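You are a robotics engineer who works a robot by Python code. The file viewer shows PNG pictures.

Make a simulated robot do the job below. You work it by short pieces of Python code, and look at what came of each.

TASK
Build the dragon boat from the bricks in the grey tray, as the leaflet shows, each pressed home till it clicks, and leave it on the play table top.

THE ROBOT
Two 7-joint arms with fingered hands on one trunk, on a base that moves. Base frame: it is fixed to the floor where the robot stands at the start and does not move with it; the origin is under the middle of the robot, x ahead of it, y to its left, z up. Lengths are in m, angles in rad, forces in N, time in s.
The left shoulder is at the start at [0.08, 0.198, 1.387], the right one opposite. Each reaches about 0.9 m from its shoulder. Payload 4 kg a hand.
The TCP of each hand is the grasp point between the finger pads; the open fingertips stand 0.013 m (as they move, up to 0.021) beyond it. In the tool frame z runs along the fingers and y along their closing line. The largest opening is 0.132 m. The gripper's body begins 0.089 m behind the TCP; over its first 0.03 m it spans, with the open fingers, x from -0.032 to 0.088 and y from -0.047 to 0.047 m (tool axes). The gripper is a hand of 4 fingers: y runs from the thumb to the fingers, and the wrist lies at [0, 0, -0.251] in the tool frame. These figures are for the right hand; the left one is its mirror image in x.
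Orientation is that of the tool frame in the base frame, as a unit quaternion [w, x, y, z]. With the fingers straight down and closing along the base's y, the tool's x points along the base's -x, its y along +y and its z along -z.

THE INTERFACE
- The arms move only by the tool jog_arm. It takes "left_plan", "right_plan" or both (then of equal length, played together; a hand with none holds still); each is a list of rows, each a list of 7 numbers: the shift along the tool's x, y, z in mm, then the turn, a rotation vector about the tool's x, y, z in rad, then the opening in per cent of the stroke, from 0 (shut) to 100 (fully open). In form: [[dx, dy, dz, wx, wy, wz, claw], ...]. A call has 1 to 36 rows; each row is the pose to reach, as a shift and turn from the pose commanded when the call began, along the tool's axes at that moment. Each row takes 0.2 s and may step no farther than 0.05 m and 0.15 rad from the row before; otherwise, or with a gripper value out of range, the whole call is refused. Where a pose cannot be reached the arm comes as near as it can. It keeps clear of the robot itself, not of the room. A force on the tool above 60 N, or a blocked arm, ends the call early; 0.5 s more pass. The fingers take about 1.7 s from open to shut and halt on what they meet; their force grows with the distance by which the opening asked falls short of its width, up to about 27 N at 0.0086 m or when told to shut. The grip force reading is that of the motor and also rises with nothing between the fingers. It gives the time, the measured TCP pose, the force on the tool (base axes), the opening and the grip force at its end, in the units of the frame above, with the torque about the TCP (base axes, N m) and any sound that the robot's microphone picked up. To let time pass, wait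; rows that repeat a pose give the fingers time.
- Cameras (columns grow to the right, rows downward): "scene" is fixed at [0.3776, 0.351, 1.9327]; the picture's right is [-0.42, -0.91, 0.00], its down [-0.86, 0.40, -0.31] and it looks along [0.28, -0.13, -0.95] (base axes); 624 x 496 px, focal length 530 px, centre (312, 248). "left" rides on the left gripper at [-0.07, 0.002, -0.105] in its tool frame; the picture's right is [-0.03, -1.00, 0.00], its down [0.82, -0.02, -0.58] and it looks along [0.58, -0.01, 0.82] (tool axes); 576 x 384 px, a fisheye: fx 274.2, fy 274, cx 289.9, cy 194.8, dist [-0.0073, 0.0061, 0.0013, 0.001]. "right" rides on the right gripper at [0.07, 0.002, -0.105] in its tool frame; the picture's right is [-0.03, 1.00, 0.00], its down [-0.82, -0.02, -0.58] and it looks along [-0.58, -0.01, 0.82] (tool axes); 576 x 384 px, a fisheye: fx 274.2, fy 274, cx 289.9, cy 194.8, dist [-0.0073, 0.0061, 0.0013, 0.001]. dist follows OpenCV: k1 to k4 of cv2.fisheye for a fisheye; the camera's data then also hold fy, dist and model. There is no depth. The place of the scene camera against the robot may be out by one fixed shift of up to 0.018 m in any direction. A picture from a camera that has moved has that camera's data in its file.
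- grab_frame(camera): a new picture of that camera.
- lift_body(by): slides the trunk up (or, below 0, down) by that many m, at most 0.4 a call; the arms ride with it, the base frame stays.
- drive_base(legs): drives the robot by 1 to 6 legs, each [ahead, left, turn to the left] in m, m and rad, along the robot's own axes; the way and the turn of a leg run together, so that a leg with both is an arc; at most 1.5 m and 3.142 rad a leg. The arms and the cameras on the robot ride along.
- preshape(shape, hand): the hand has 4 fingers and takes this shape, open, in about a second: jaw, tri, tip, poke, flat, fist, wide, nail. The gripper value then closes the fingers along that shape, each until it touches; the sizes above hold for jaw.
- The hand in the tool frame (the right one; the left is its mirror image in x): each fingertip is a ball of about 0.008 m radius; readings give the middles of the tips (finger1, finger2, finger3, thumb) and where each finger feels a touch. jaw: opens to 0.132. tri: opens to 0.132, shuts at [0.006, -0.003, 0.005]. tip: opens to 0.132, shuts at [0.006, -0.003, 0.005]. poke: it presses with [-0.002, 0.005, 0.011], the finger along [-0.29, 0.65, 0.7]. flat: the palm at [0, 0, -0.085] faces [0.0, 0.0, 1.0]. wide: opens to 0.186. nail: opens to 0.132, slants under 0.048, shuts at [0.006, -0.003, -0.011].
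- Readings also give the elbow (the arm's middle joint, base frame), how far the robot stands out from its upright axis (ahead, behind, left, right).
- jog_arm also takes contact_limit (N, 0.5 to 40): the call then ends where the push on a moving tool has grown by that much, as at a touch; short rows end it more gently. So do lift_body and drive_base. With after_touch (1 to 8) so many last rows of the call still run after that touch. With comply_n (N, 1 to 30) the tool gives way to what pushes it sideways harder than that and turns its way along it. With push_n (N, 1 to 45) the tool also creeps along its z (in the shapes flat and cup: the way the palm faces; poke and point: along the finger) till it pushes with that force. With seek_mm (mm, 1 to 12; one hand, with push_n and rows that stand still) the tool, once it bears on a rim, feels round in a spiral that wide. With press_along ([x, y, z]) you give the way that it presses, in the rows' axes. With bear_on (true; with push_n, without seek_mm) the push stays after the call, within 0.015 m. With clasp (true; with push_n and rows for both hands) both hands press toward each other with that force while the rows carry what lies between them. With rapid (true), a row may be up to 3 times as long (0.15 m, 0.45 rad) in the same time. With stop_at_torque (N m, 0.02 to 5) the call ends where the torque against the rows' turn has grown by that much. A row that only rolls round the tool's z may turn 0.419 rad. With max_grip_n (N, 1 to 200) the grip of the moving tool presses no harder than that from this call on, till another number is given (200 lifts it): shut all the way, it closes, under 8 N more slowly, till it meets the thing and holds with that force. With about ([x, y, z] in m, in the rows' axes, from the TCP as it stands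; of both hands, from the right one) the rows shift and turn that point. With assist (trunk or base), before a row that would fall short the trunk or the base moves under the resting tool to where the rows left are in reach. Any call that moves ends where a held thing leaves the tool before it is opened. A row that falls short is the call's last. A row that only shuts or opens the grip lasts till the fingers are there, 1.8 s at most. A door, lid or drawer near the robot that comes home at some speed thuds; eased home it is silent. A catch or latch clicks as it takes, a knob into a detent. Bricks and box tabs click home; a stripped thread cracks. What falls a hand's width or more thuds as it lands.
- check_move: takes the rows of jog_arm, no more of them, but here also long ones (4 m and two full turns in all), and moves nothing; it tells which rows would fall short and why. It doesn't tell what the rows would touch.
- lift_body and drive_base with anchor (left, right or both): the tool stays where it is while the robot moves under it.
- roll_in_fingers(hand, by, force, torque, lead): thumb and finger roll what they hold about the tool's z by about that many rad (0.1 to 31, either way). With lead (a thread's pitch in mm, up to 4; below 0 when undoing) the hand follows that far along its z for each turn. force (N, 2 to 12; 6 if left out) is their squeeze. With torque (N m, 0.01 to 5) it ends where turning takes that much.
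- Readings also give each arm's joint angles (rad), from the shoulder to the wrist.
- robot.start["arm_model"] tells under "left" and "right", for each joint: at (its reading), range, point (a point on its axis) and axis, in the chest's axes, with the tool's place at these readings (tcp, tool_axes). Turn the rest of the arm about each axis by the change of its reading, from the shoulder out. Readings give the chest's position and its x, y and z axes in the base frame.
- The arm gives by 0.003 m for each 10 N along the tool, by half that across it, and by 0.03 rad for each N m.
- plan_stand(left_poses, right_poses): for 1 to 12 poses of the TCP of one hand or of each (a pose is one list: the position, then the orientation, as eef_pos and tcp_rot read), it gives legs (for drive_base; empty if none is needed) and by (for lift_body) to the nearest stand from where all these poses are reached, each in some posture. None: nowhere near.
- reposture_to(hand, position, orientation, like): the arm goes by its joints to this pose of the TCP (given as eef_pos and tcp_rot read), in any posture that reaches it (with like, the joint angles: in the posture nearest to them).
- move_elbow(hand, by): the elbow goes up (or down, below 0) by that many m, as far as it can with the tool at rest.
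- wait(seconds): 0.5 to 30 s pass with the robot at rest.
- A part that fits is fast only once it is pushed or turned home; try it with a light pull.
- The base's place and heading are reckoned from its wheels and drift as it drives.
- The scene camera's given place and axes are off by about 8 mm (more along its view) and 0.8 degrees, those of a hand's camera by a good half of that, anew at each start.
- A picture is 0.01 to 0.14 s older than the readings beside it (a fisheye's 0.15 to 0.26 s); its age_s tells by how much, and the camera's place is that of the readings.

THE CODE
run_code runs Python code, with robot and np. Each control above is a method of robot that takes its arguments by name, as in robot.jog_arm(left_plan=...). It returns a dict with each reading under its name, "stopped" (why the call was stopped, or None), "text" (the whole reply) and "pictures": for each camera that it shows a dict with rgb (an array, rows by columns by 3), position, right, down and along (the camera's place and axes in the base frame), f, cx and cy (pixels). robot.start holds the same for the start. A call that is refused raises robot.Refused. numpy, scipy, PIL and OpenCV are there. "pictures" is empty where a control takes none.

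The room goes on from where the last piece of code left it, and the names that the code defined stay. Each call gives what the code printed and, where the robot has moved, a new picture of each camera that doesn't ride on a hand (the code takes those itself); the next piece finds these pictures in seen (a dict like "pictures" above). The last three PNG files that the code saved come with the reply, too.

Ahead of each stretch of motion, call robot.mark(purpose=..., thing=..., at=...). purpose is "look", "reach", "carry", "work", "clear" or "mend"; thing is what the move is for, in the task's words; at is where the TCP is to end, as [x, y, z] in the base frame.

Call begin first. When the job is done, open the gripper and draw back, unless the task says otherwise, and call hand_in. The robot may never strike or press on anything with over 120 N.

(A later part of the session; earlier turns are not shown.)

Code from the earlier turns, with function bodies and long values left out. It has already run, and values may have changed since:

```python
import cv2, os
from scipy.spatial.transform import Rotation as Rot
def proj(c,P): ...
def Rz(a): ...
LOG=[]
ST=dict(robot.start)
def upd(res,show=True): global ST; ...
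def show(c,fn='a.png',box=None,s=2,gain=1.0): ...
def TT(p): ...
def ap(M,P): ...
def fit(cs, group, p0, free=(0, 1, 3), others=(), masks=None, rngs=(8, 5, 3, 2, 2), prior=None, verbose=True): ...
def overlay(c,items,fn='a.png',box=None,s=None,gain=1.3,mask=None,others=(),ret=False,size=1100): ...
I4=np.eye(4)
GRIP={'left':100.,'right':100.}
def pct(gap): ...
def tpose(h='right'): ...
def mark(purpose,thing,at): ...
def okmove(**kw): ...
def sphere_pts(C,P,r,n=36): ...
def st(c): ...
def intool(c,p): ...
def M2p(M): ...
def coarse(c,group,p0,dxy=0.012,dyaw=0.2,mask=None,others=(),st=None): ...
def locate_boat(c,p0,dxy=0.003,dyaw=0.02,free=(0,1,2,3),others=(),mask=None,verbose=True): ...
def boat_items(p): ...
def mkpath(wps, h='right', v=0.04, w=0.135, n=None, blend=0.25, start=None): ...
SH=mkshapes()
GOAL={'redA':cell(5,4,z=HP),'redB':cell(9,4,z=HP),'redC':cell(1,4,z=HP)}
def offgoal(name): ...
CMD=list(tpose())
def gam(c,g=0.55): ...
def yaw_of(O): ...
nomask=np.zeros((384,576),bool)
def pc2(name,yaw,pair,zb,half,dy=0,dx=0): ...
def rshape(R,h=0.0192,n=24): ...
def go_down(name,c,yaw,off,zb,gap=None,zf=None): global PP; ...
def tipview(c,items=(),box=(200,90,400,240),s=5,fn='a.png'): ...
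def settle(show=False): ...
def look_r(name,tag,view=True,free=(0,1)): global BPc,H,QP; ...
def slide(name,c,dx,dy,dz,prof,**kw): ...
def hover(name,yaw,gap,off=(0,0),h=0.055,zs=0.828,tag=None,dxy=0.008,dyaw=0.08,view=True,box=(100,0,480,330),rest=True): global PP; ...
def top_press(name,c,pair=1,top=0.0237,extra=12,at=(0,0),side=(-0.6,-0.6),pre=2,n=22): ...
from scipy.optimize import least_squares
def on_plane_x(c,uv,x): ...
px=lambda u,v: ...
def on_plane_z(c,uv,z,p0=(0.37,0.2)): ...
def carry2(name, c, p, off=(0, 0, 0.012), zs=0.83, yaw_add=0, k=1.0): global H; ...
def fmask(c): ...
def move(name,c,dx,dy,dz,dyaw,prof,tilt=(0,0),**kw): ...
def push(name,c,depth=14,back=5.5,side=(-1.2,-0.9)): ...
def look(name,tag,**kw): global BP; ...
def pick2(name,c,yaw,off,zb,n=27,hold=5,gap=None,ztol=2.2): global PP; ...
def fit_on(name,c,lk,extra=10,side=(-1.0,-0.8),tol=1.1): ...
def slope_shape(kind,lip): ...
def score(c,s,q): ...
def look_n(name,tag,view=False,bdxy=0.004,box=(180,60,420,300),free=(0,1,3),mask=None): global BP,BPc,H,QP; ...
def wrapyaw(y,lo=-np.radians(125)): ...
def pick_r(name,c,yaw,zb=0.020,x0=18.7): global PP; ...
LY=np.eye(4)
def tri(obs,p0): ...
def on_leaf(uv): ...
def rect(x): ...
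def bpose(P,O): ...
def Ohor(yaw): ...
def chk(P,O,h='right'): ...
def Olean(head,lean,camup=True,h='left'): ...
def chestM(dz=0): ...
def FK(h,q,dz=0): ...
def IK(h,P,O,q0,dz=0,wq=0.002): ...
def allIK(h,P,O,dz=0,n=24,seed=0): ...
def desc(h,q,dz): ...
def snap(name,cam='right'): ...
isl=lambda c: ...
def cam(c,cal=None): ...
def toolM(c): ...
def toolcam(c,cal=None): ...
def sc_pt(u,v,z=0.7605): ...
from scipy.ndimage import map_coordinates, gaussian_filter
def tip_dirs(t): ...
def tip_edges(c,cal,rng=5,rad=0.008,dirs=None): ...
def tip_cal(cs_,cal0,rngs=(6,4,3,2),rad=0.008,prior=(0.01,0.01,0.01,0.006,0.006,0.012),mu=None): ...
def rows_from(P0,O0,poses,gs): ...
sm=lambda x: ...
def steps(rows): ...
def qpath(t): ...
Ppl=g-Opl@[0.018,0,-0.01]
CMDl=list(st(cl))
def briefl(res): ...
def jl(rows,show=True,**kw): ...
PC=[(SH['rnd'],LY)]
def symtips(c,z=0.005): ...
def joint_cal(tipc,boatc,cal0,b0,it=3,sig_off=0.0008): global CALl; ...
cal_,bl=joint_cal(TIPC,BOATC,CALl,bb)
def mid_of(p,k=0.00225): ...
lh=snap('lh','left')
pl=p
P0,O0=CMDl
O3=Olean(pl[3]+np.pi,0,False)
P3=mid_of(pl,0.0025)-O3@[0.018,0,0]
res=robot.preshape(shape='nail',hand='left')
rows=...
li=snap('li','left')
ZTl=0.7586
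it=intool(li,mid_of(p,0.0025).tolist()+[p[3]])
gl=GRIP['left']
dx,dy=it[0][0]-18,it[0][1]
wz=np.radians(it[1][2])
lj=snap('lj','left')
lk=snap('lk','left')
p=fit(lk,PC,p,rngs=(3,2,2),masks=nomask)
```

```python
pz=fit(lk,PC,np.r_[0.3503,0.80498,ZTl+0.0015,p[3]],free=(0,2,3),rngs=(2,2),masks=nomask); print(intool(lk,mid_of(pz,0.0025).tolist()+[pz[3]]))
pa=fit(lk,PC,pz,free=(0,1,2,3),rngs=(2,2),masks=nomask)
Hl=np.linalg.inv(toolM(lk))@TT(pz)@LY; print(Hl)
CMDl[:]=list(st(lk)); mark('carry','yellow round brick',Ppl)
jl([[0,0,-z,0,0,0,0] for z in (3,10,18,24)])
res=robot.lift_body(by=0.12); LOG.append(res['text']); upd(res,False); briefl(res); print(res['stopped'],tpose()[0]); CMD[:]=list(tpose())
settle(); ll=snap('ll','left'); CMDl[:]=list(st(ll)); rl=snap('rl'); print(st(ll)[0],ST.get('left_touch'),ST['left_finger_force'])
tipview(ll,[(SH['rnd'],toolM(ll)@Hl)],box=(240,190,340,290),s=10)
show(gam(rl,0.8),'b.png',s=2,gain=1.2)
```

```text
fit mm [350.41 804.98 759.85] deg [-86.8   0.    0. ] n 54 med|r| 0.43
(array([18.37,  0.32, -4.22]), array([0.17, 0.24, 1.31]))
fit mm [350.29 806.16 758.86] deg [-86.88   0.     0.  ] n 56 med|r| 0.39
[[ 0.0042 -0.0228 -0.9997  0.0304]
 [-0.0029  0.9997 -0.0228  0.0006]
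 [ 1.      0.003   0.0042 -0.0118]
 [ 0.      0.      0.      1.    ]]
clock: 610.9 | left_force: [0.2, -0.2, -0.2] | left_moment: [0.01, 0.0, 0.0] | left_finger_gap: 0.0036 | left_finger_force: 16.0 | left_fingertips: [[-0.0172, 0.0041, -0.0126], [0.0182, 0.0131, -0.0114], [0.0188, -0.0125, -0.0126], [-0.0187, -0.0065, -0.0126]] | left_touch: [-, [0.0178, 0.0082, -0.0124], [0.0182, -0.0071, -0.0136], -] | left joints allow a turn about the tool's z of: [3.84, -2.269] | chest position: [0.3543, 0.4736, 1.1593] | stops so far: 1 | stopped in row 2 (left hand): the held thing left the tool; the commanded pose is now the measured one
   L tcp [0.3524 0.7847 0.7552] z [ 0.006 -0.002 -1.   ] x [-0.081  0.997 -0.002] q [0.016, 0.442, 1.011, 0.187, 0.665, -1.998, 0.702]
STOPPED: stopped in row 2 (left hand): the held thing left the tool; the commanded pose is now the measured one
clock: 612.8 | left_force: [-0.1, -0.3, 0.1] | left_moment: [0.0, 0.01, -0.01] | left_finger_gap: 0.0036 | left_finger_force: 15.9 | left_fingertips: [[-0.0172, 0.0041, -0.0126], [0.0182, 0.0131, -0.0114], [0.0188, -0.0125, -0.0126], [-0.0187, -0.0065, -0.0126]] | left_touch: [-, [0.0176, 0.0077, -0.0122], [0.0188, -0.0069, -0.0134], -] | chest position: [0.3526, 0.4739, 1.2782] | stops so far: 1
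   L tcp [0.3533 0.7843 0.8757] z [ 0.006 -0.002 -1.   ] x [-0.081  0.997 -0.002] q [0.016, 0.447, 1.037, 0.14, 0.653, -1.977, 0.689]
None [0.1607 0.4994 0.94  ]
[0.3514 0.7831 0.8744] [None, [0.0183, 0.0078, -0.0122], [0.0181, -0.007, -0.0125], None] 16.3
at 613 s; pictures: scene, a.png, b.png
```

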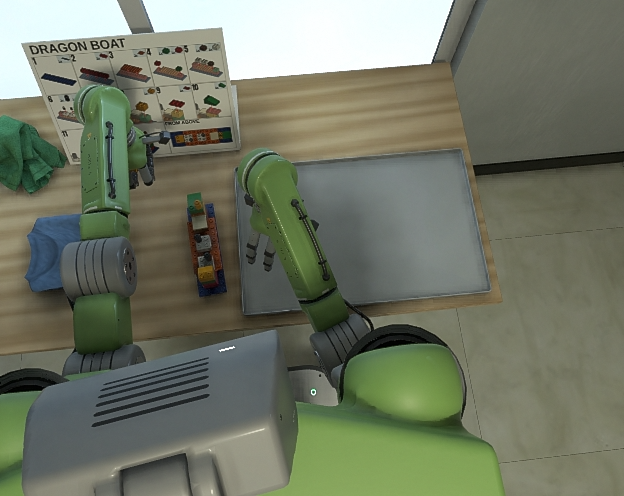

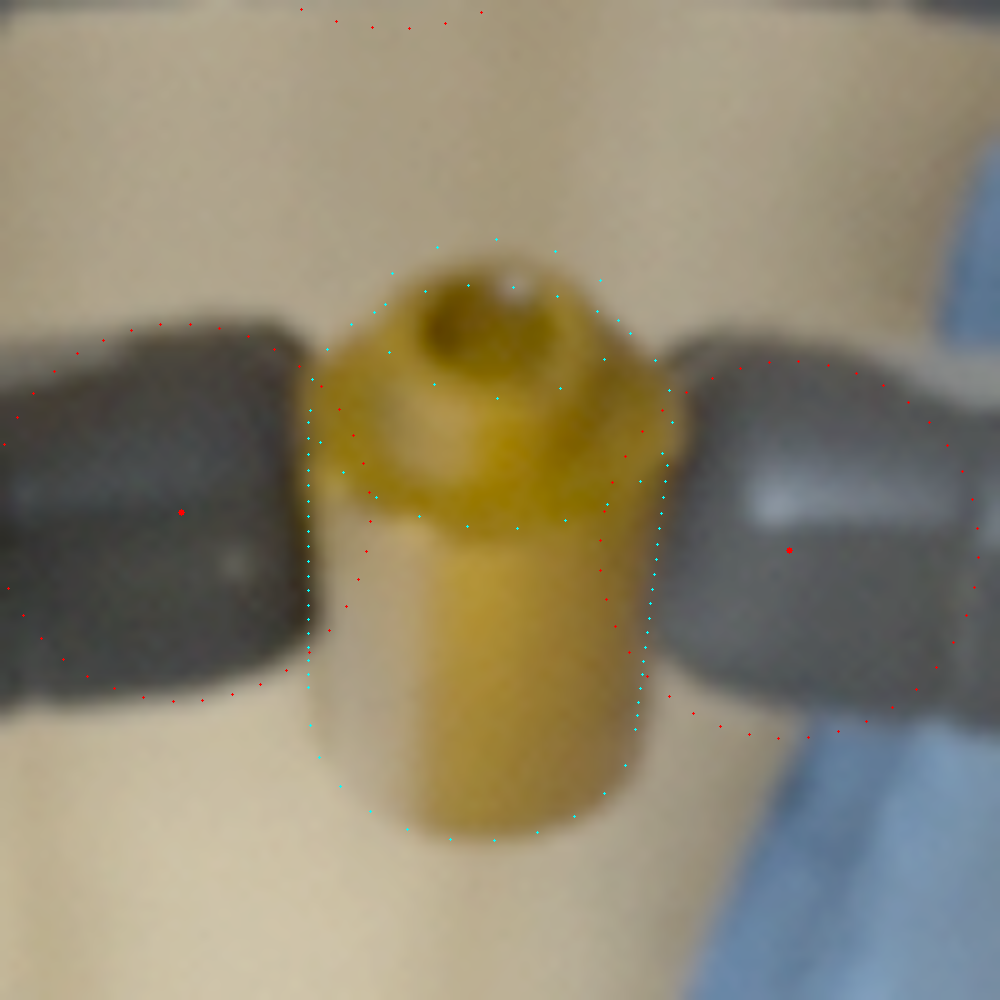

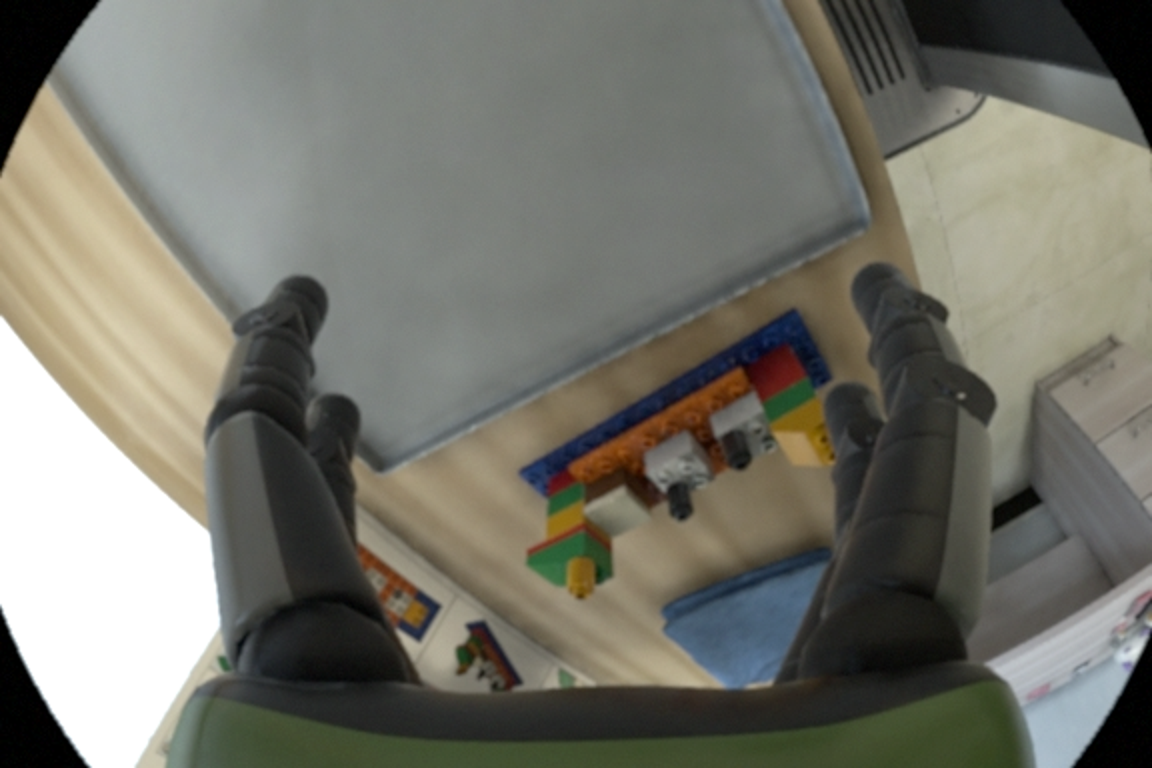

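```python
Gm=TT(bl)@GOAL['coneA']; Ob=Olean(bl[3]-np.pi/2,np.pi/2)
ax=Ob@Hl[:3,2]; Oc=Rot.from_rotvec(0.5*np.cross(ax,[0,0,1])).as_matrix()@Ob
port=Rz(bl[3])@[0,1,0]; fwd=Rz(bl[3])@[1,0,0]
Pg=Gm[:3,3]-Oc@Hl[:3,3]; Phv=Pg+port*0.009+[0,0,0.016]; print(Pg,Phv)
P0,O0=CMDl; rv=Rot.from_matrix(O0.T@Oc).as_rotvec()
rows=mkpath([(Phv+port*0.045+fwd*0.01+[0,0,0.008],O0@Rot.from_rotvec(0.88*rv).as_matrix(),0,0.02),(Phv,Oc,None,0.011)],h='left',start=(P0,O0),w=0.12); print(len(rows),steps([[float(x) for x in r] for r in rows]))
assert okmove(left_plan=rows+[[*(O0.T@(Pg-P0)*1000),*rows[-1][3:]]])
mark('carry','yellow round brick',Pg)
jl(rows+[rows[-1]]); settle(); lm=snap('lm','left'); rm=snap('rm'); print(st(lm)[0],ST.get('left_touch'),ST['left_finger_force'],ST['left_mean force'])
overlay(gam(lm,0.8),boat_items(bl)+[(SH['rnd'],toolM(lm)@Hl)],'a.png',gain=1.2,box=(0,0,576,384),s=2)
show(gam(lm,0.8),'b.png',s=2,gain=1.2)
show(gam(rm,0.7),'c.png',box=(230,230,370,345),s=8,gain=1.2)
```

```text
[0.267  0.6732 0.8789] [0.2661 0.6822 0.8949]
18 (np.float64(10.6), 0.115)
clock: 617.3 | left_force: [-1.5, 0.2, 0.3] | left_moment: [0.02, 0.0, 0.01] | left_finger_gap: 0.0036 | left_finger_force: 15.8 | left_fingertips: [[-0.0172, 0.0041, -0.0126], [0.0182, 0.0131, -0.0114], [0.0184, -0.0127, -0.0136], [-0.0187, -0.0065, -0.0126]] | left_touch: [-, [0.0178, 0.0083, -0.0116], [0.0176, -0.0065, -0.0122], -] | left joints allow a turn about the tool's z of: [3.665, -2.618] | chest position: [0.3527, 0.474, 1.2788] | stops so far: 1
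   L tcp [0.2677 0.6838 0.8952] z [ 0.097 -0.995 -0.001] x [-0.006  0.001 -1.   ] q [0.344, 0.33, 0.738, 0.021, 2.267, -2.276, 0.335]
[0.2656 0.6844 0.8953] [None, [0.018, 0.0078, -0.0123], [0.0174, -0.0067, -0.0129], None] 16.1 [0.22, -0.15, -0.03]
at 618 s; pictures: scene, a.png, b.png, c.png
```

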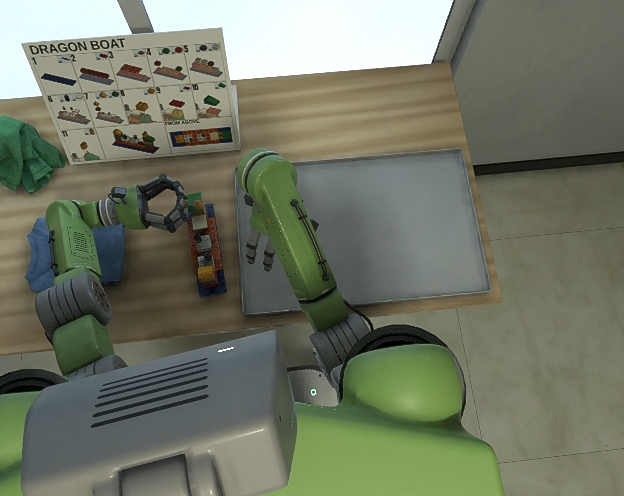

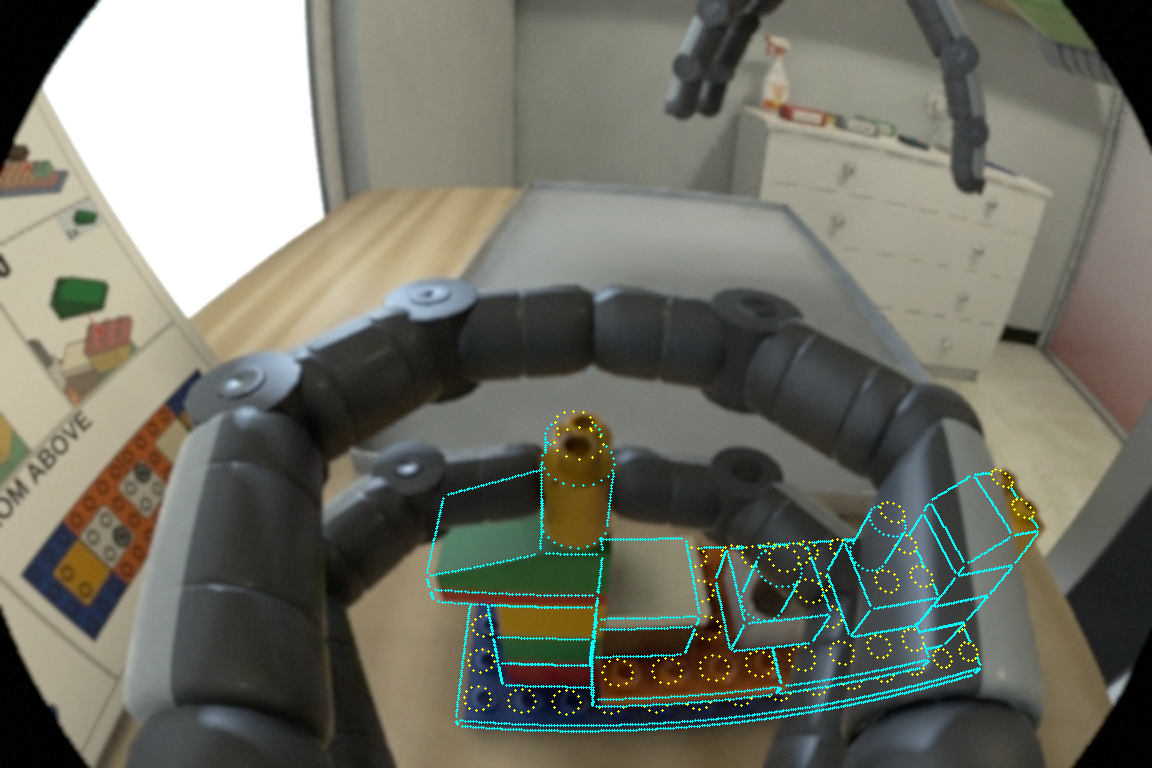

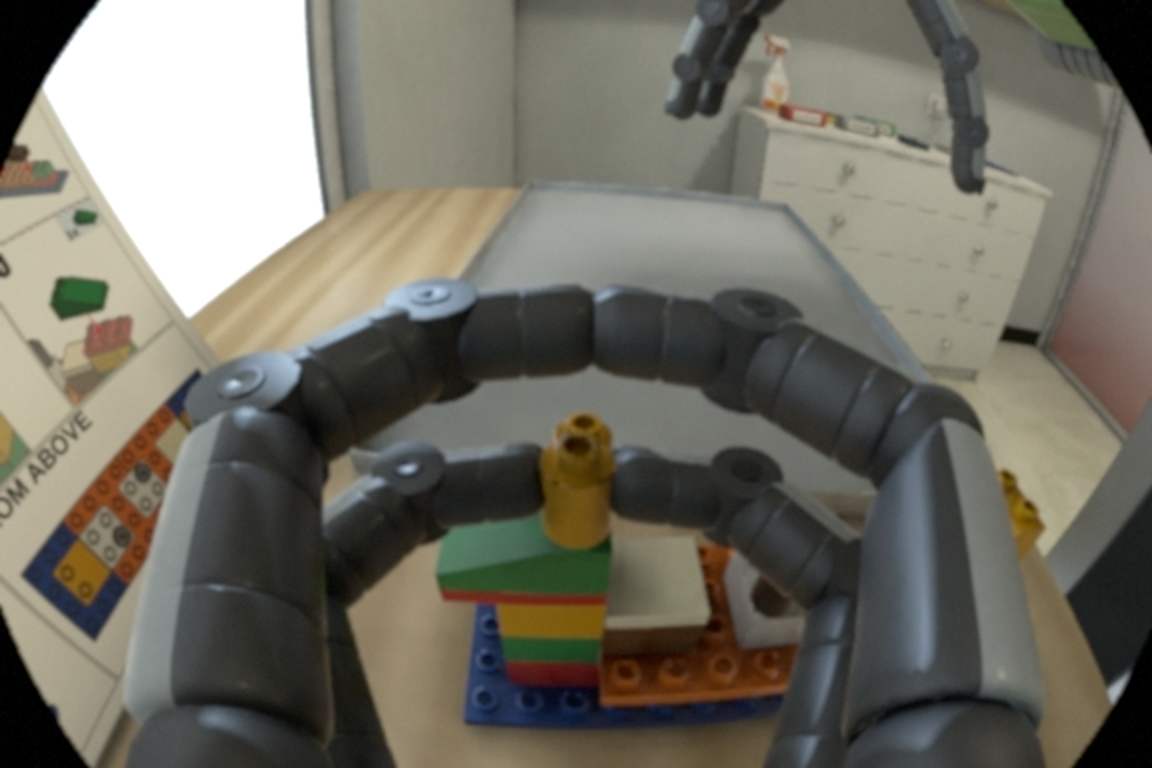

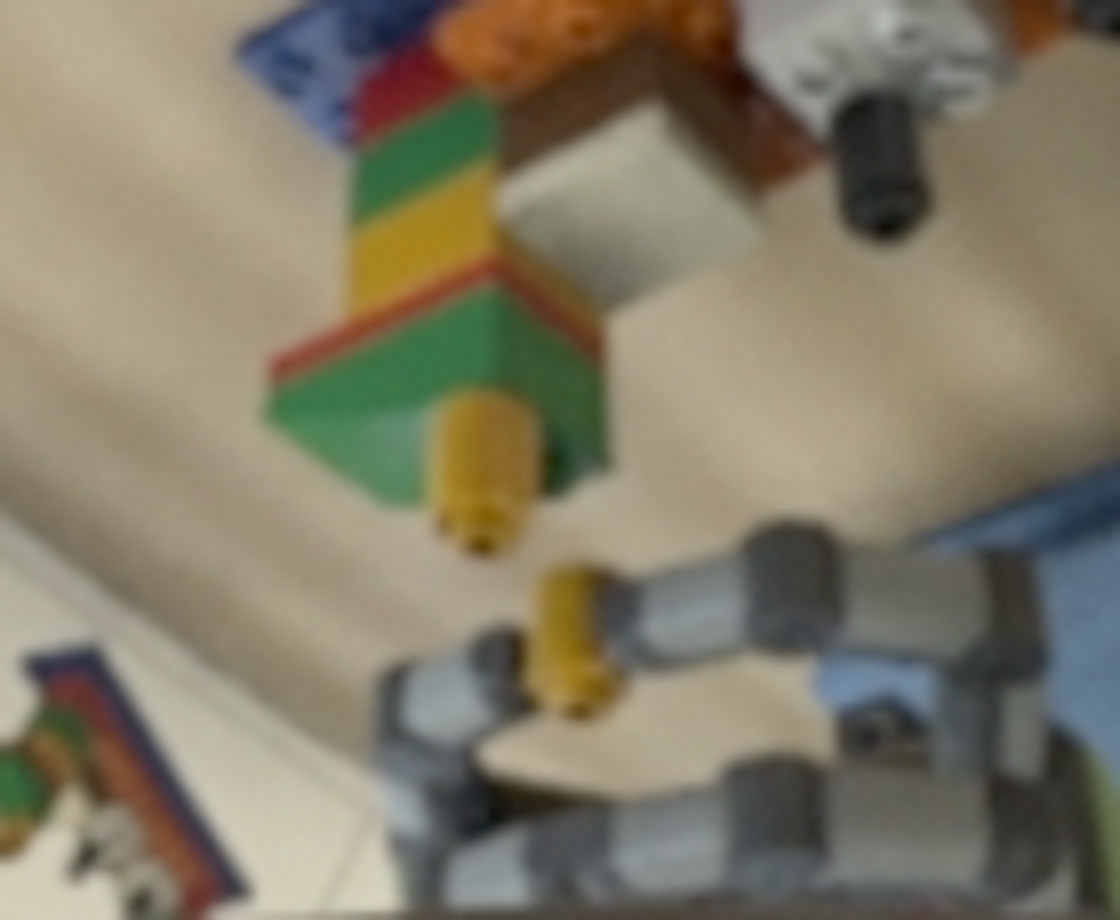

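```python
_cam2=cam
def cam(c,cal=None):
    d=_cam2(c,cal)
    if 'fix' in c:
        M=c['fix']; d['position']=ap(M,d['position'])
        for k in ('right','down','along'): d[k]=M[:3,:3]@d[k]
    return d
def lmask(c,cl_,pad=0.0015,tipr=0.0075):
    # left fingers (nail shape) as seen in picture c
    cc=cam(c); m=np.zeros((384,576),np.uint8); M=toolM(cl_)
    if 'fix' in cl_ and 'fix' in c: M=cl_['fix']@M
    for t in cl_['tips']:
        s=np.sign(t[1]); J=[(t+[0,s*0.002,0],tipr-pad),(t+[0,s*0.008,-0.002],0.008),(t+[0,s*0.0235,-0.006],0.0105),(np.array([t[0],s*(0.043+0.6*abs(t[1])),-0.045]),0.0135),(np.array([t[0],s*0.03,-0.085]),0.014)]
        for (a,ra),(b,rb) in zip(J[:-1],J[1:]):
            for k in np.linspace(0,1,12):
                W=ap(M,a+(b-a)*k); uv=proj(cc,sphere_pts(cc['position'],W,ra+(rb-ra)*k+pad,24))
                if np.all(np.abs(uv)<3000): cv2.fillPoly(m,[np.round(uv).astype(np.int32)],1)
    return m>0
RN=SH['rnd']
def dual(cl_,cr_,view=True,free=(0,1,2),bfree=(0,1,2,3),co=0.005):
    global bL,bR,QL,Hl
    for c in (cl_,cr_): c.pop('fix',None)
    pm=toolM(cl_)@Hl; mk=lmask(cl_,cl_)
    bL=locate_boat(cl_,bL,co,0.02,free=bfree,others=[(RN,pm)],mask=mk)
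    mr=fmask(cr_)|lmask(cr_,cl_,0.004)
    bR=locate_boat(cr_,bR,co,0.02,free=bfree,others=[(RN,TT(bR)@np.linalg.inv(TT(bL))@pm)],mask=mr)
    a=dict(cl_); a['fix']=np.eye(4); b=dict(cr_); b['fix']=TT(bL)@np.linalg.inv(TT(bR))
    p=M2p(pm); oth=boat_items(bL); mb=lmask(b,a,0.0005,0.006)
    p=fit([a,b],[(RN,I4)],p,free=free,rngs=(3,2,2),masks=[nomask,mb],others=oth,verbose=True)
    QL=p; o=M2p(np.linalg.inv(TT(bL)@GOAL['coneA'])@TT(p)); o0=M2p(np.linalg.inv(TT(bL)@GOAL['coneA'])@pm)
    print('off goal dual',(o[:3]*1000).round(2),np.degrees(o[4:]).round(1),'| by Hl',(o0[:3]*1000).round(2),'| in tool',((np.linalg.inv(toolM(cl_))@TT(p))[:3,3]*1000).round(2))
    if view:
        overlay(gam(a,0.7),oth+[(RN,TT(p))],'a.png',gain=1.2,box=(200,185,400,375),size=1000,mask=mk)
        overlay(gam(b,0.7),oth+[(RN,TT(p))],'b.png',gain=1.2,box=(250,250,350,335),size=1000,mask=mb)
    return o,a,b
bL=np.r_[bl,0,0]; bR=np.r_[0.1934,0.6674,0.7604,np.radians(6.67),0,0]; print(GOAL['coneA'])
o,a_,b_=dual(lm,rm)
```

```text
[[1.     0.     0.     0.0712]
 [0.     1.     0.     0.0079]
 [0.     0.     1.     0.0896]
 [0.     0.     0.     1.    ]]
boat fit mm [193.44 669.32 759.33] deg [5.79 0.   0.  ] n 659 med|r| 0.32
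boat fit mm [192.96 667.19 762.24] deg [6.8 0.  0. ] n 1325 med|r| 0.34
fit mm [264.62 696.08 864.27] deg [-84.56   0.42  -0.56] n 96 med|r| 0.6
off goal dual [ 2.33 11.53 15.34] [ 0.4 -0.6] | by Hl [ 2.43 11.7  15.96] | in tool [ 31.05   0.52 -11.6 ]
at 618 s; pictures: a.png, b.png
```

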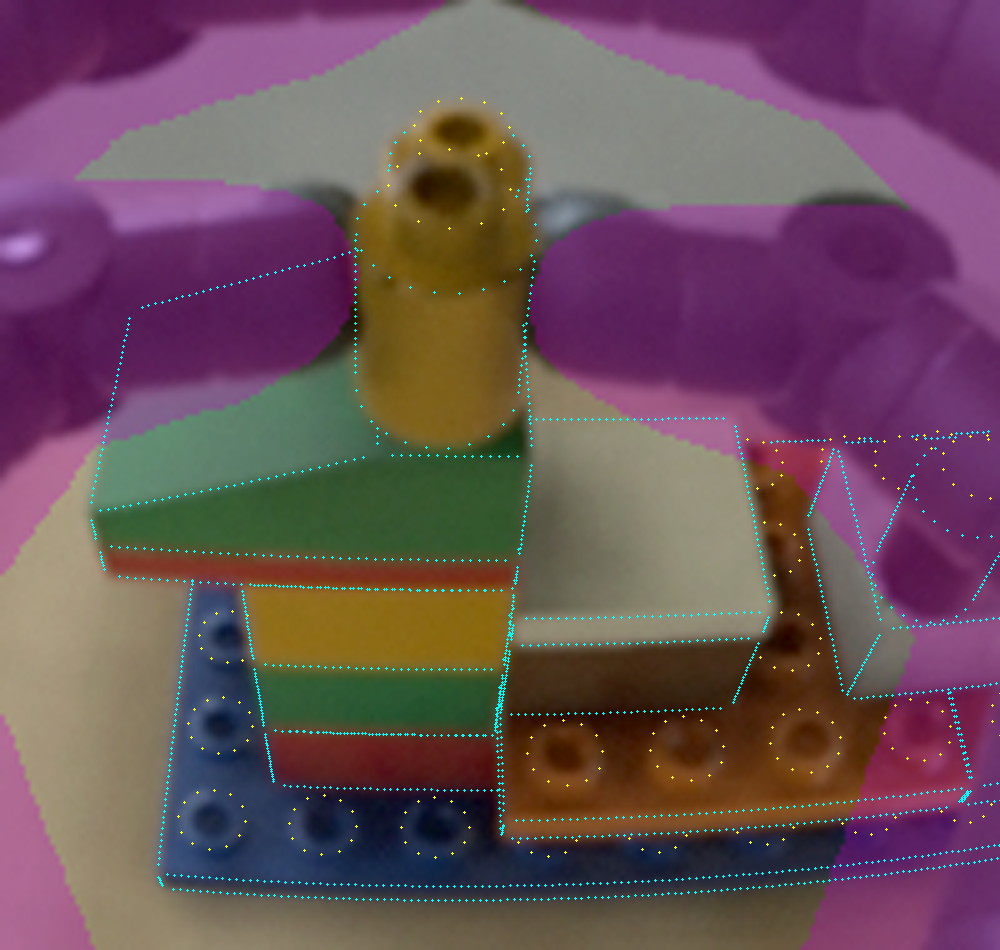

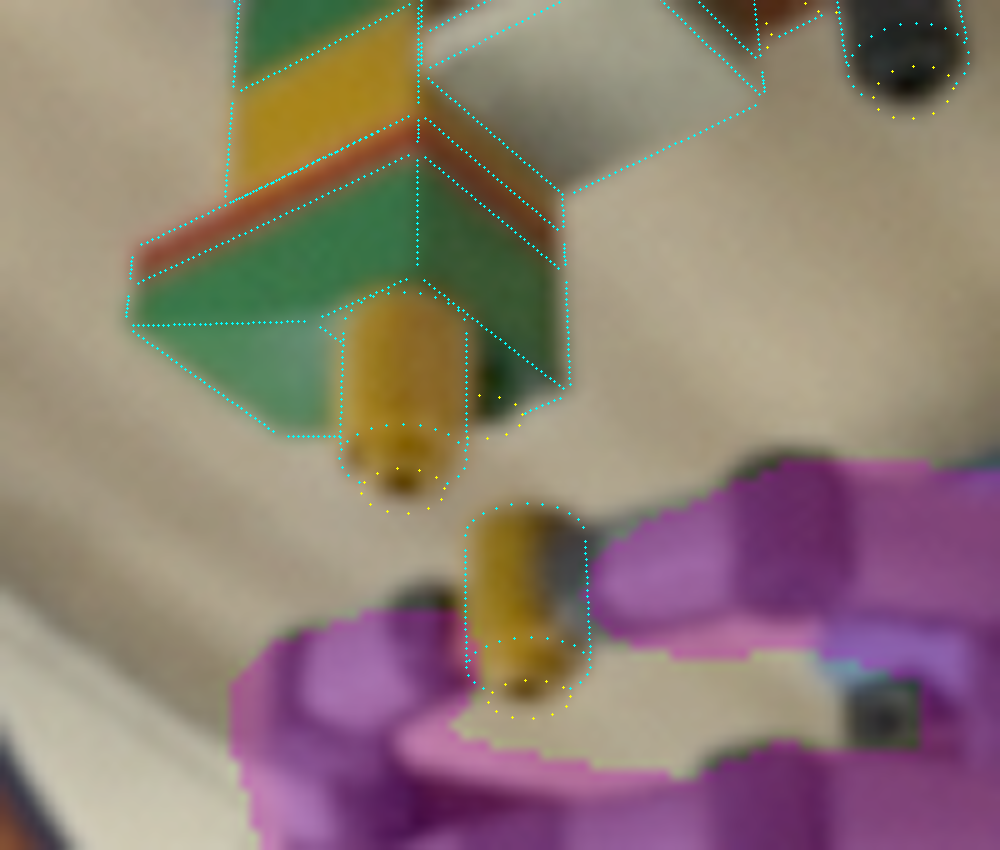

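```python
def lmove(c,d,prof,tilt=(0,0),g=0,**kw):
    Rt=toolM(c)[:3,:3].T@Rz(bL[3]); h=Rt@[d[0],d[1],0]; v=Rt@[0,0,d[2]]; w=Rt@np.radians([tilt[0],tilt[1],0]); pv=Hl[:3,3]*1000; h=h+pv-Rot.from_rotvec(w).apply(pv)
    CMDl[:]=list(st(c)); return jl([[*(h*a+v*b),*(w*a),g] for a,b in prof],show=False,**kw)
def blob(c,W,r=3.0):
    uv=proj(cam(c),W[None])[0]; im=gaussian_filter(c['rgb'].astype(float).mean(2),0.6)
    g_=np.arange(-r,r+0.01,0.1); X,Y=np.meshgrid(uv[0]+g_,uv[1]+g_); V=map_coordinates(im,[Y,X],order=3); k=np.unravel_index(V.argmin(),V.shape); u0=np.array([X[k],Y[k]])
    X,Y=np.meshgrid(u0[0]+g_,u0[1]+g_); V=map_coordinates(im,[Y,X],order=3); m=(X-u0[0])**2+(Y-u0[1])**2<r*r
    w=np.maximum(V.min()+0.5*(np.percentile(V[m],85)-V.min())-V,0)*m; return np.array([(w*X).sum(),(w*Y).sum()])/w.sum()
def holes(a,b,zt=0.0225):
    Wb=ap(TT(bL)@GOAL['coneB'],[0,0,zt]); Wa=ap(TT(QL),[0,0,zt]); obs=[]
    for c,r in ((a,4.5),(b,2.2)):
        ub,ua=blob(c,Wb,r),blob(c,Wa,r); obs.append((c,ua-(ub-proj(cam(c),Wb[None])[0])))
    s=least_squares(lambda W:np.concatenate([proj(cam(c),W[None])[0]-u for c,u in obs]),Wa,x_scale=1e-3)
    o=(ap(np.linalg.inv(TT(bL)@GOAL['coneA']),s.x)-[0,0,zt])*1000; print('top vs first horn',o.round(2),'res',s.fun.round(2)); return o
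holes(a_,b_)
lmove(lm,(-2.3,-10.6,-9.0),[(0.25,0.15),(0.65,0.45),(0.9,0.8),(1,1),(1,1)]); settle(); ln_=snap('ln','left'); rn_=snap('rn'); print(st(ln_)[0],ST['left_mean force'])
o,a_,b_=dual(ln_,rn_,co=0.003); holes(a_,b_)
```

```text
top vs first horn [ 2.89 10.63 15.36] res [ 0.31  0.19 -0.96  0.49]
[0.2662 0.6719 0.8869] [0.16, 0.6, 0.23]
boat fit mm [195.53 668.77 760.4 ] deg [5.54 0.   0.  ] n 706 med|r| 0.28
boat fit mm [192.91 667.15 762.23] deg [6.81 0.   0.  ] n 1293 med|r| 0.34
fit mm [265.24 683.69 856.02] deg [-84.68   0.41  -0.69] n 82 med|r| 0.64
off goal dual [-0.37  0.21  6.03] [ 0.3 -0.7] | by Hl [-0.25  0.25  6.51] | in tool [ 30.93   0.5  -11.73]
top vs first horn [ 0.18 -0.68  6.11] res [ 0.45  0.28 -1.37  0.7 ]
at 619 s; pictures: scene, a.png, b.png
```

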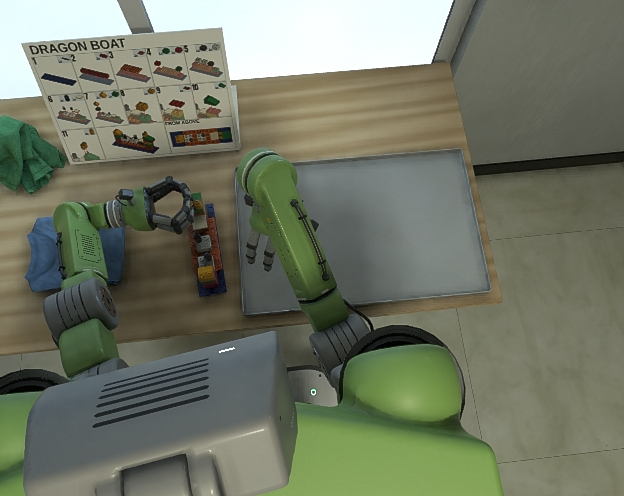

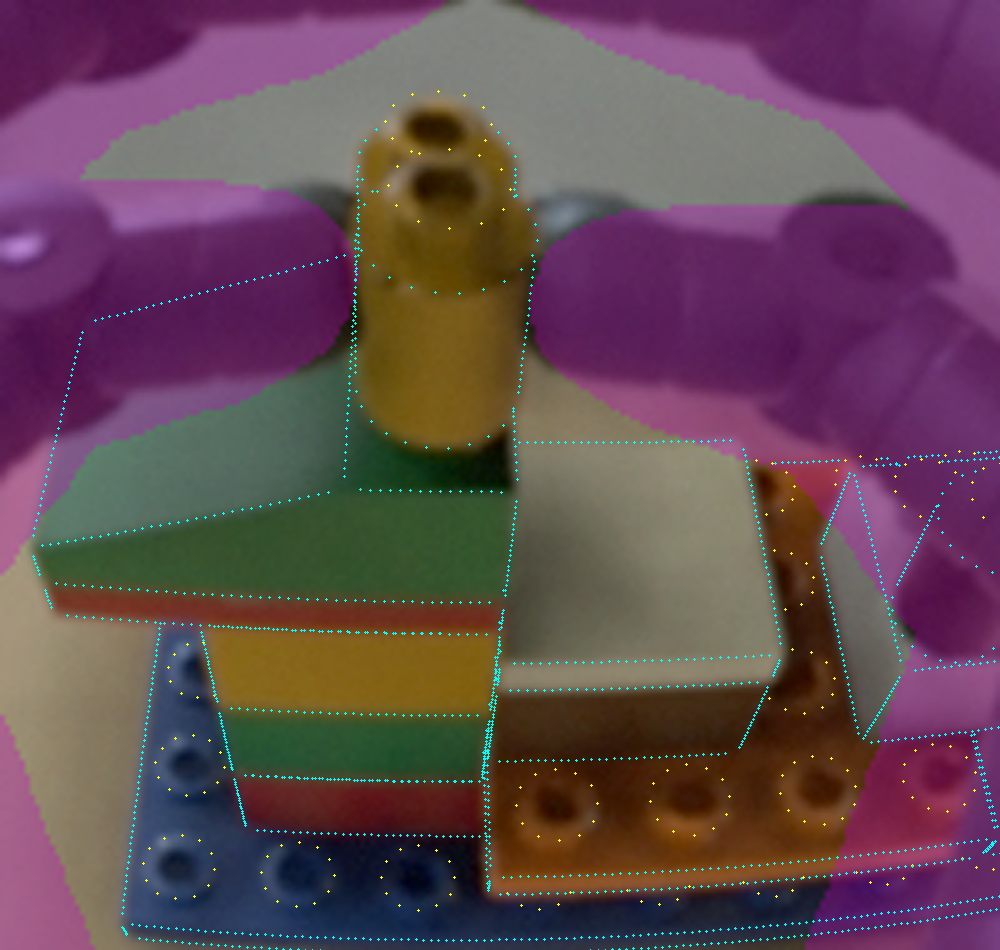

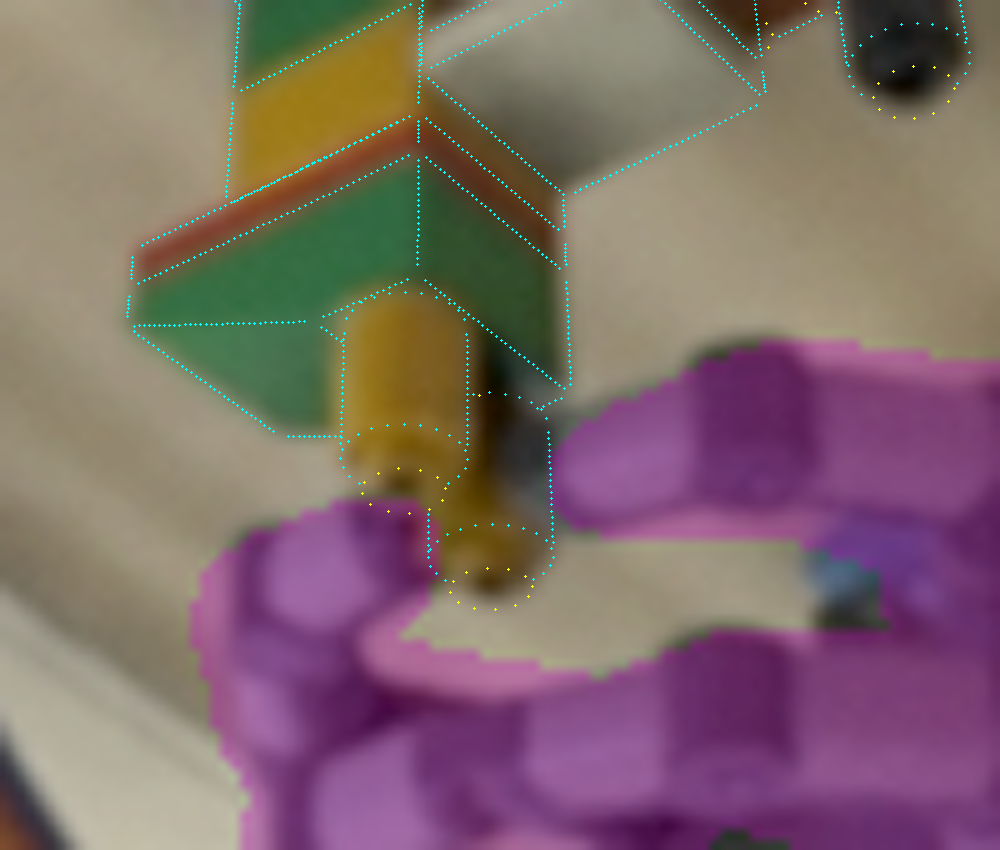

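```python
Hl[:3,3]=[0.0309,0.00051,-0.0117]
lmove(ln_,(0.25,0.0,-3.6),[(1,0.4),(1,0.8),(1,1)]); settle(); lo_=snap('lo','left'); ro_=snap('ro'); print(st(lo_)[0],ST['left_mean force'],ST['left_finger_force'],ST.get('left_touch'),LOG[-1].count('click'))
o,a_,b_=dual(lo_,ro_,co=0.003); holes(a_,b_)
```

```text
[0.2652 0.6713 0.8844] [-0.02, -0.14, 0.07] 16.0 [None, [0.0184, 0.008, -0.0113], [0.0179, -0.0073, -0.0125], None] 0
boat fit mm [194.38 668.4  760.37] deg [5.65 0.   0.  ] n 698 med|r| 0.3
boat fit mm [192.89 667.27 762.2 ] deg [6.81 0.   0.  ] n 1301 med|r| 0.33
fit mm [264.37 682.72 853.01] deg [-84.57   0.41  -0.73] n 81 med|r| 0.44
off goal dual [-0.13 -0.55  3.04] [ 0.3 -0.8] | by Hl [-0.15 -0.22  3.59] | in tool [ 31.45   0.54 -11.37]
top vs first horn [ 0.42 -1.36  3.34] res [ 0.28  0.18 -0.87  0.45]
at 621 s; pictures: scene, a.png, b.png
```

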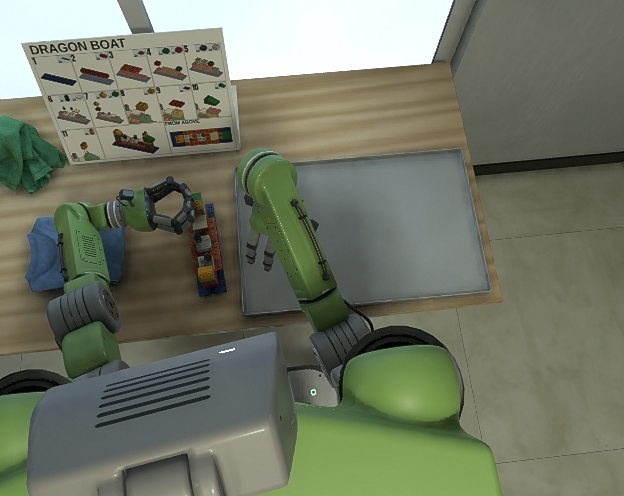

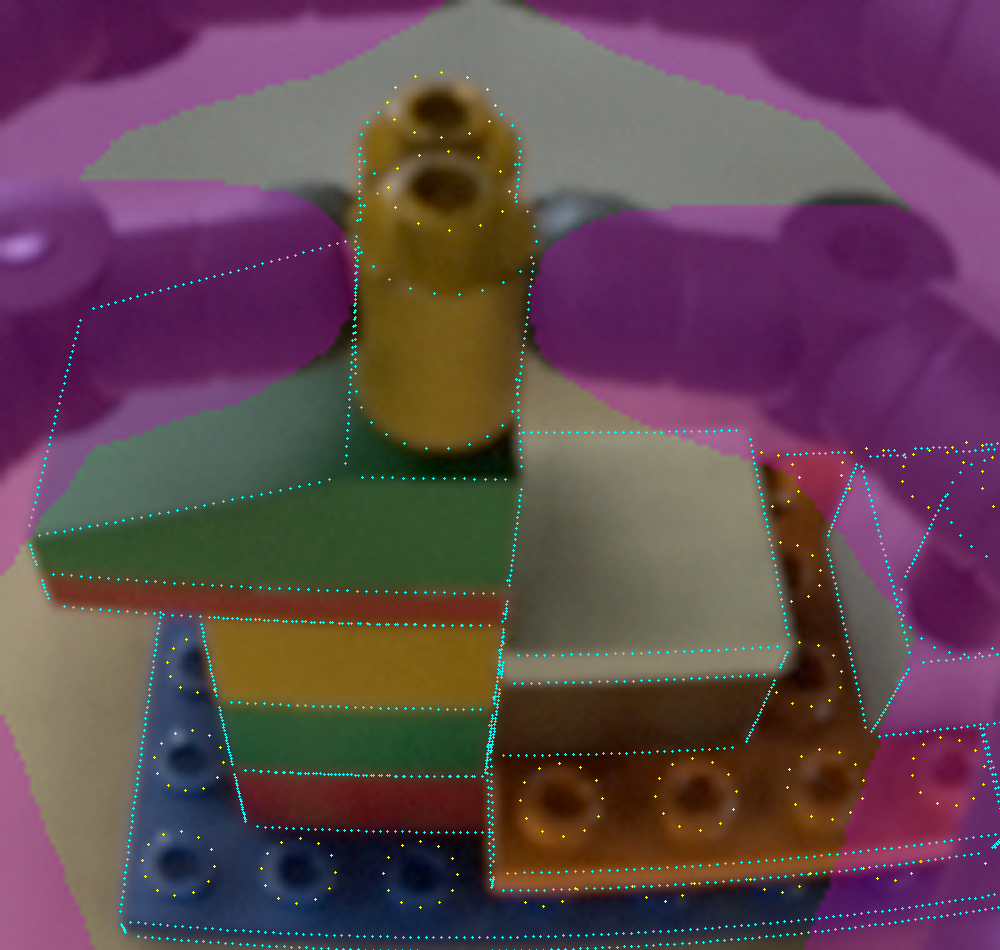

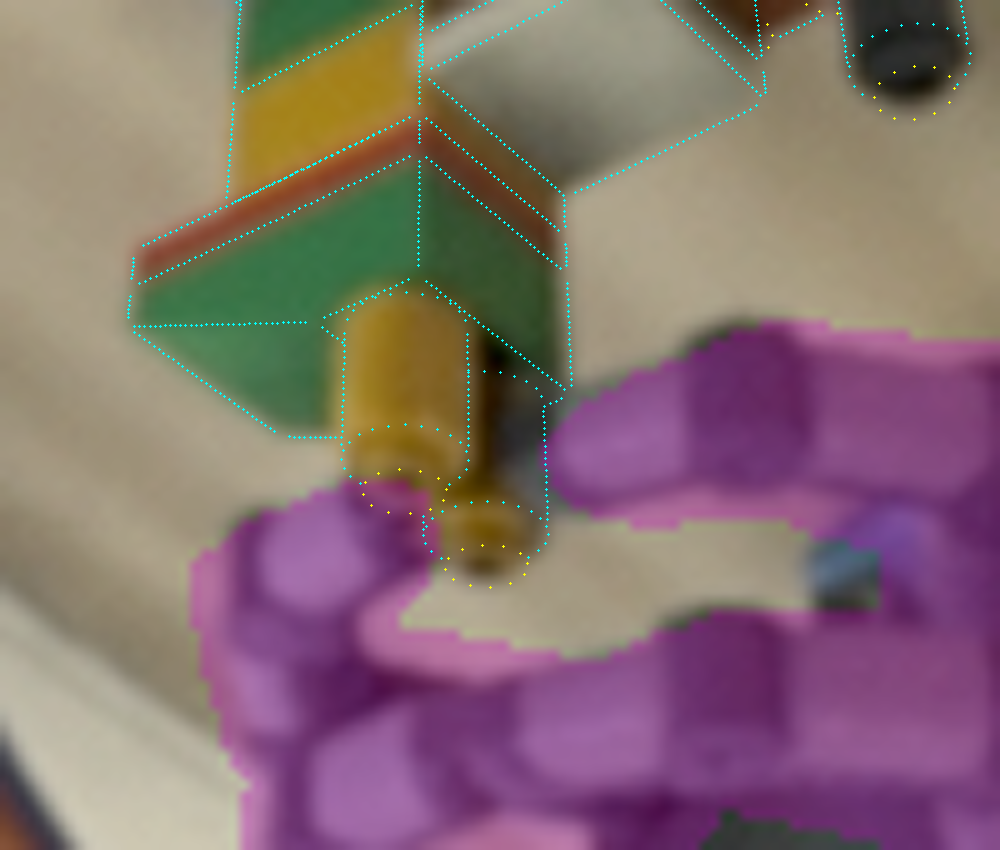

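```python
mark('work','yellow round brick',st(lo_)[0]-[0,0,0.0035])
res=lmove(lo_,(0.0,0.5,-2.8),[(1,0.4),(1,0.8),(1,1)],contact_limit=5); print('click' in res['text']); settle(); lp=snap('lp','left'); rp=snap('rp'); print(st(lp)[0],ST['left_mean force'],ST['left_finger_force'],ST.get('left_touch'),LOG[-1].count('click'))
o,a_,b_=dual(lp,rp,co=0.003); holes(a_,b_)
```

```text
False
[0.2672 0.6715 0.882 ] [-1.2, 0.29, 4.1] 16.2 [None, [0.0179, 0.007, -0.0115], [0.0186, -0.0083, -0.013], None] 0
boat fit mm [195.63 668.07 760.15] deg [5.7 0.  0. ] n 691 med|r| 0.37
boat fit mm [192.62 667.11 762.31] deg [6.81 0.   0.  ] n 1296 med|r| 0.33
fit mm [266.14 682.93 851.07] deg [-84.52   0.5   -0.67] n 75 med|r| 0.47
off goal dual [ 0.45 -0.12  1.31] [ 0.4 -0.7] | by Hl [0.54 0.17 1.36] | in tool [ 30.94   0.42 -11.41]
top vs first horn [ 0.68 -2.89 -0.5 ] res [ 0.9   0.56 -2.73  1.38]
at 622 s; pictures: scene, a.png, b.png
```

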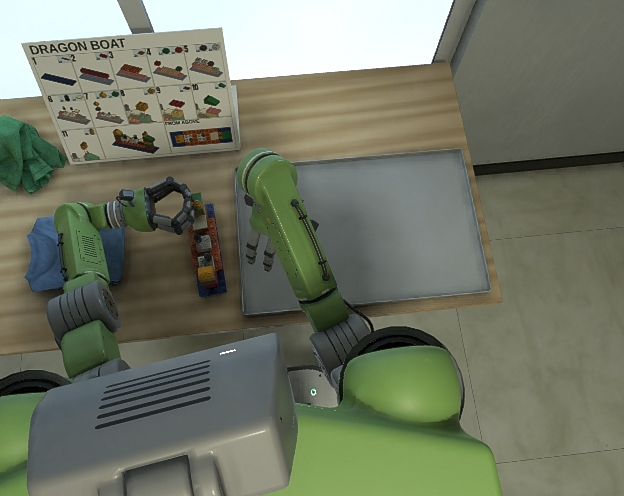

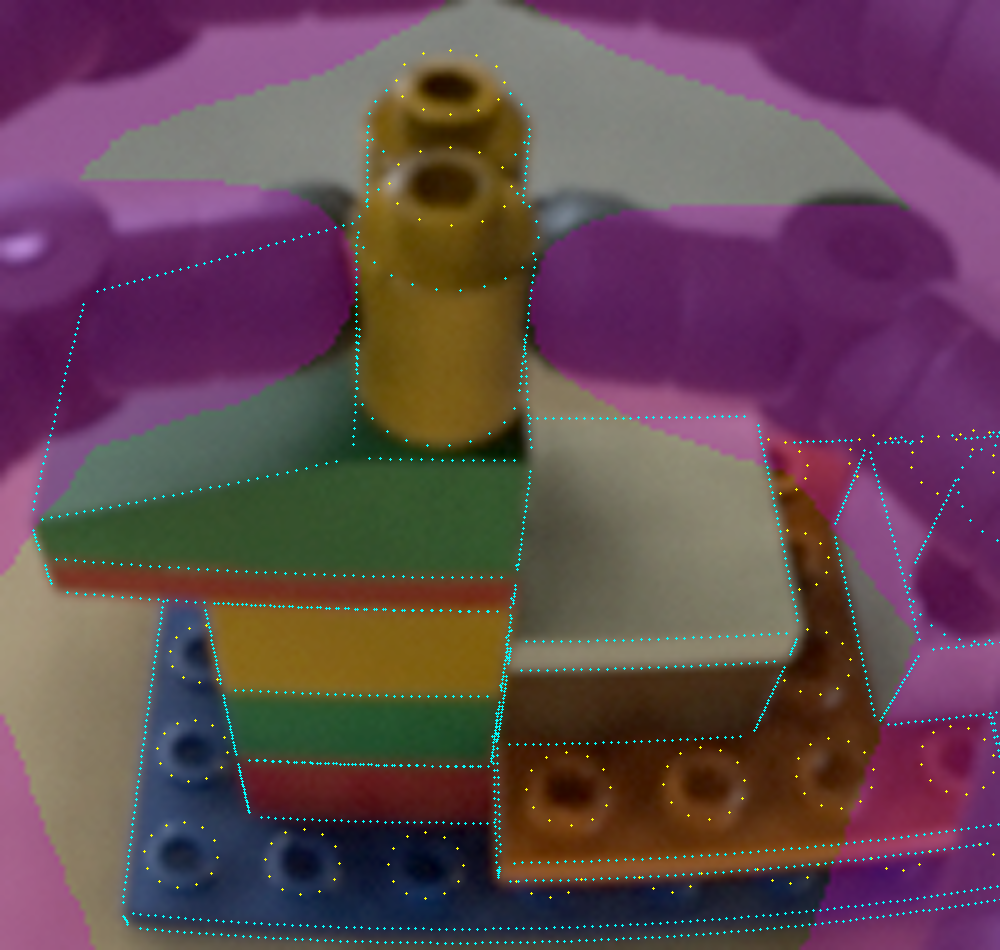

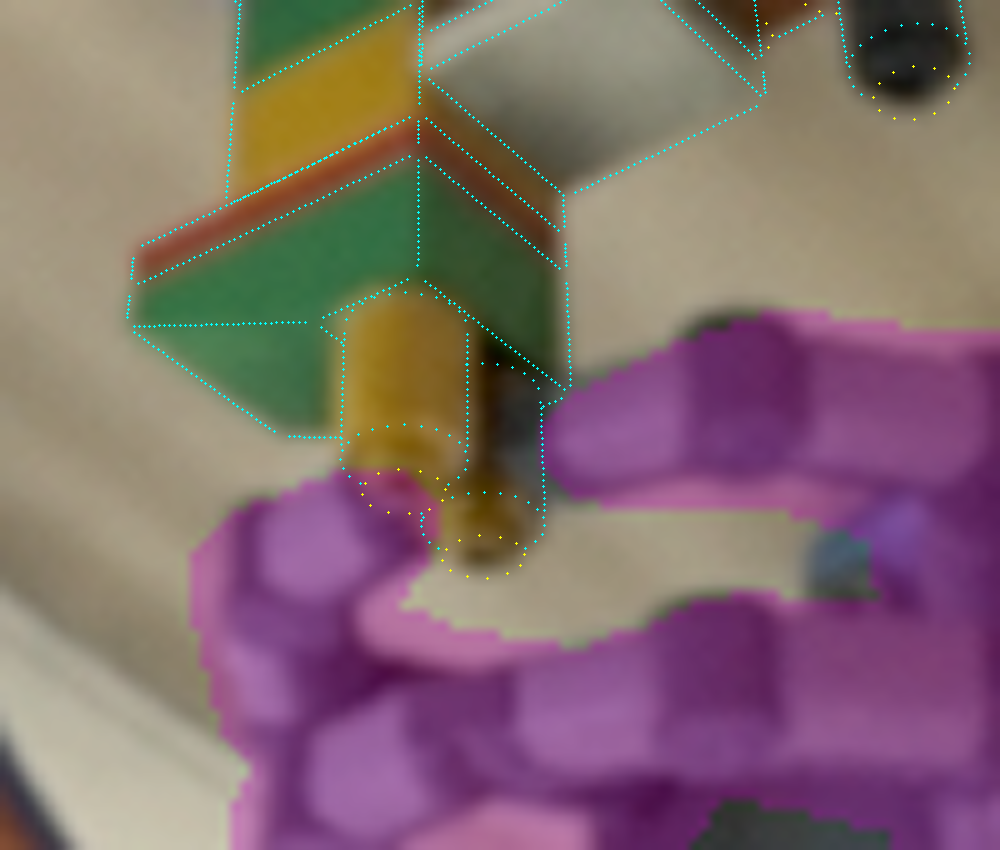

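```python
Rt=toolM(lp)[:3,:3].T@Rz(bL[3]); CMDl[:]=list(st(lp))
rows=[[*(Rt@[-0.3*a,0,-z]),0,0,0,0] for a,z in ((0.3,0.3),(1,1.8),(1,3.4),(1,5.0),(1,5.0))]
res=jl(rows,max_grip_n=20); print('CLICK' if 'click' in res['text'] else 'no click')
```

```text
clock: 623.1 | left_force: [-0.5, -0.2, 7.6] | left_moment: [0.11, -0.03, -0.03] | left_finger_gap: 0.0033 | left_finger_force: 20.0 | left_fingertips: [[-0.0172, 0.0041, -0.0126], [0.0182, 0.0131, -0.0114], [0.0183, -0.0124, -0.0133], [-0.0178, -0.0062, -0.0116]] | left_touch: [-, [0.0181, 0.0075, -0.0118], [0.0178, -0.0085, -0.0137], -] | left joints allow a turn about the tool's z of: [3.491, -2.618] | chest position: [0.3507, 0.475, 1.2694] | heard: click | stops so far: 1
   L tcp [0.2669 0.6727 0.8791] z [ 0.1   -0.995 -0.002] x [-0.006  0.002 -1.   ] q [0.321, 0.295, 0.667, 0.175, 2.269, -2.248, 0.365]
CLICK
at 623 s; pictures: scene
```

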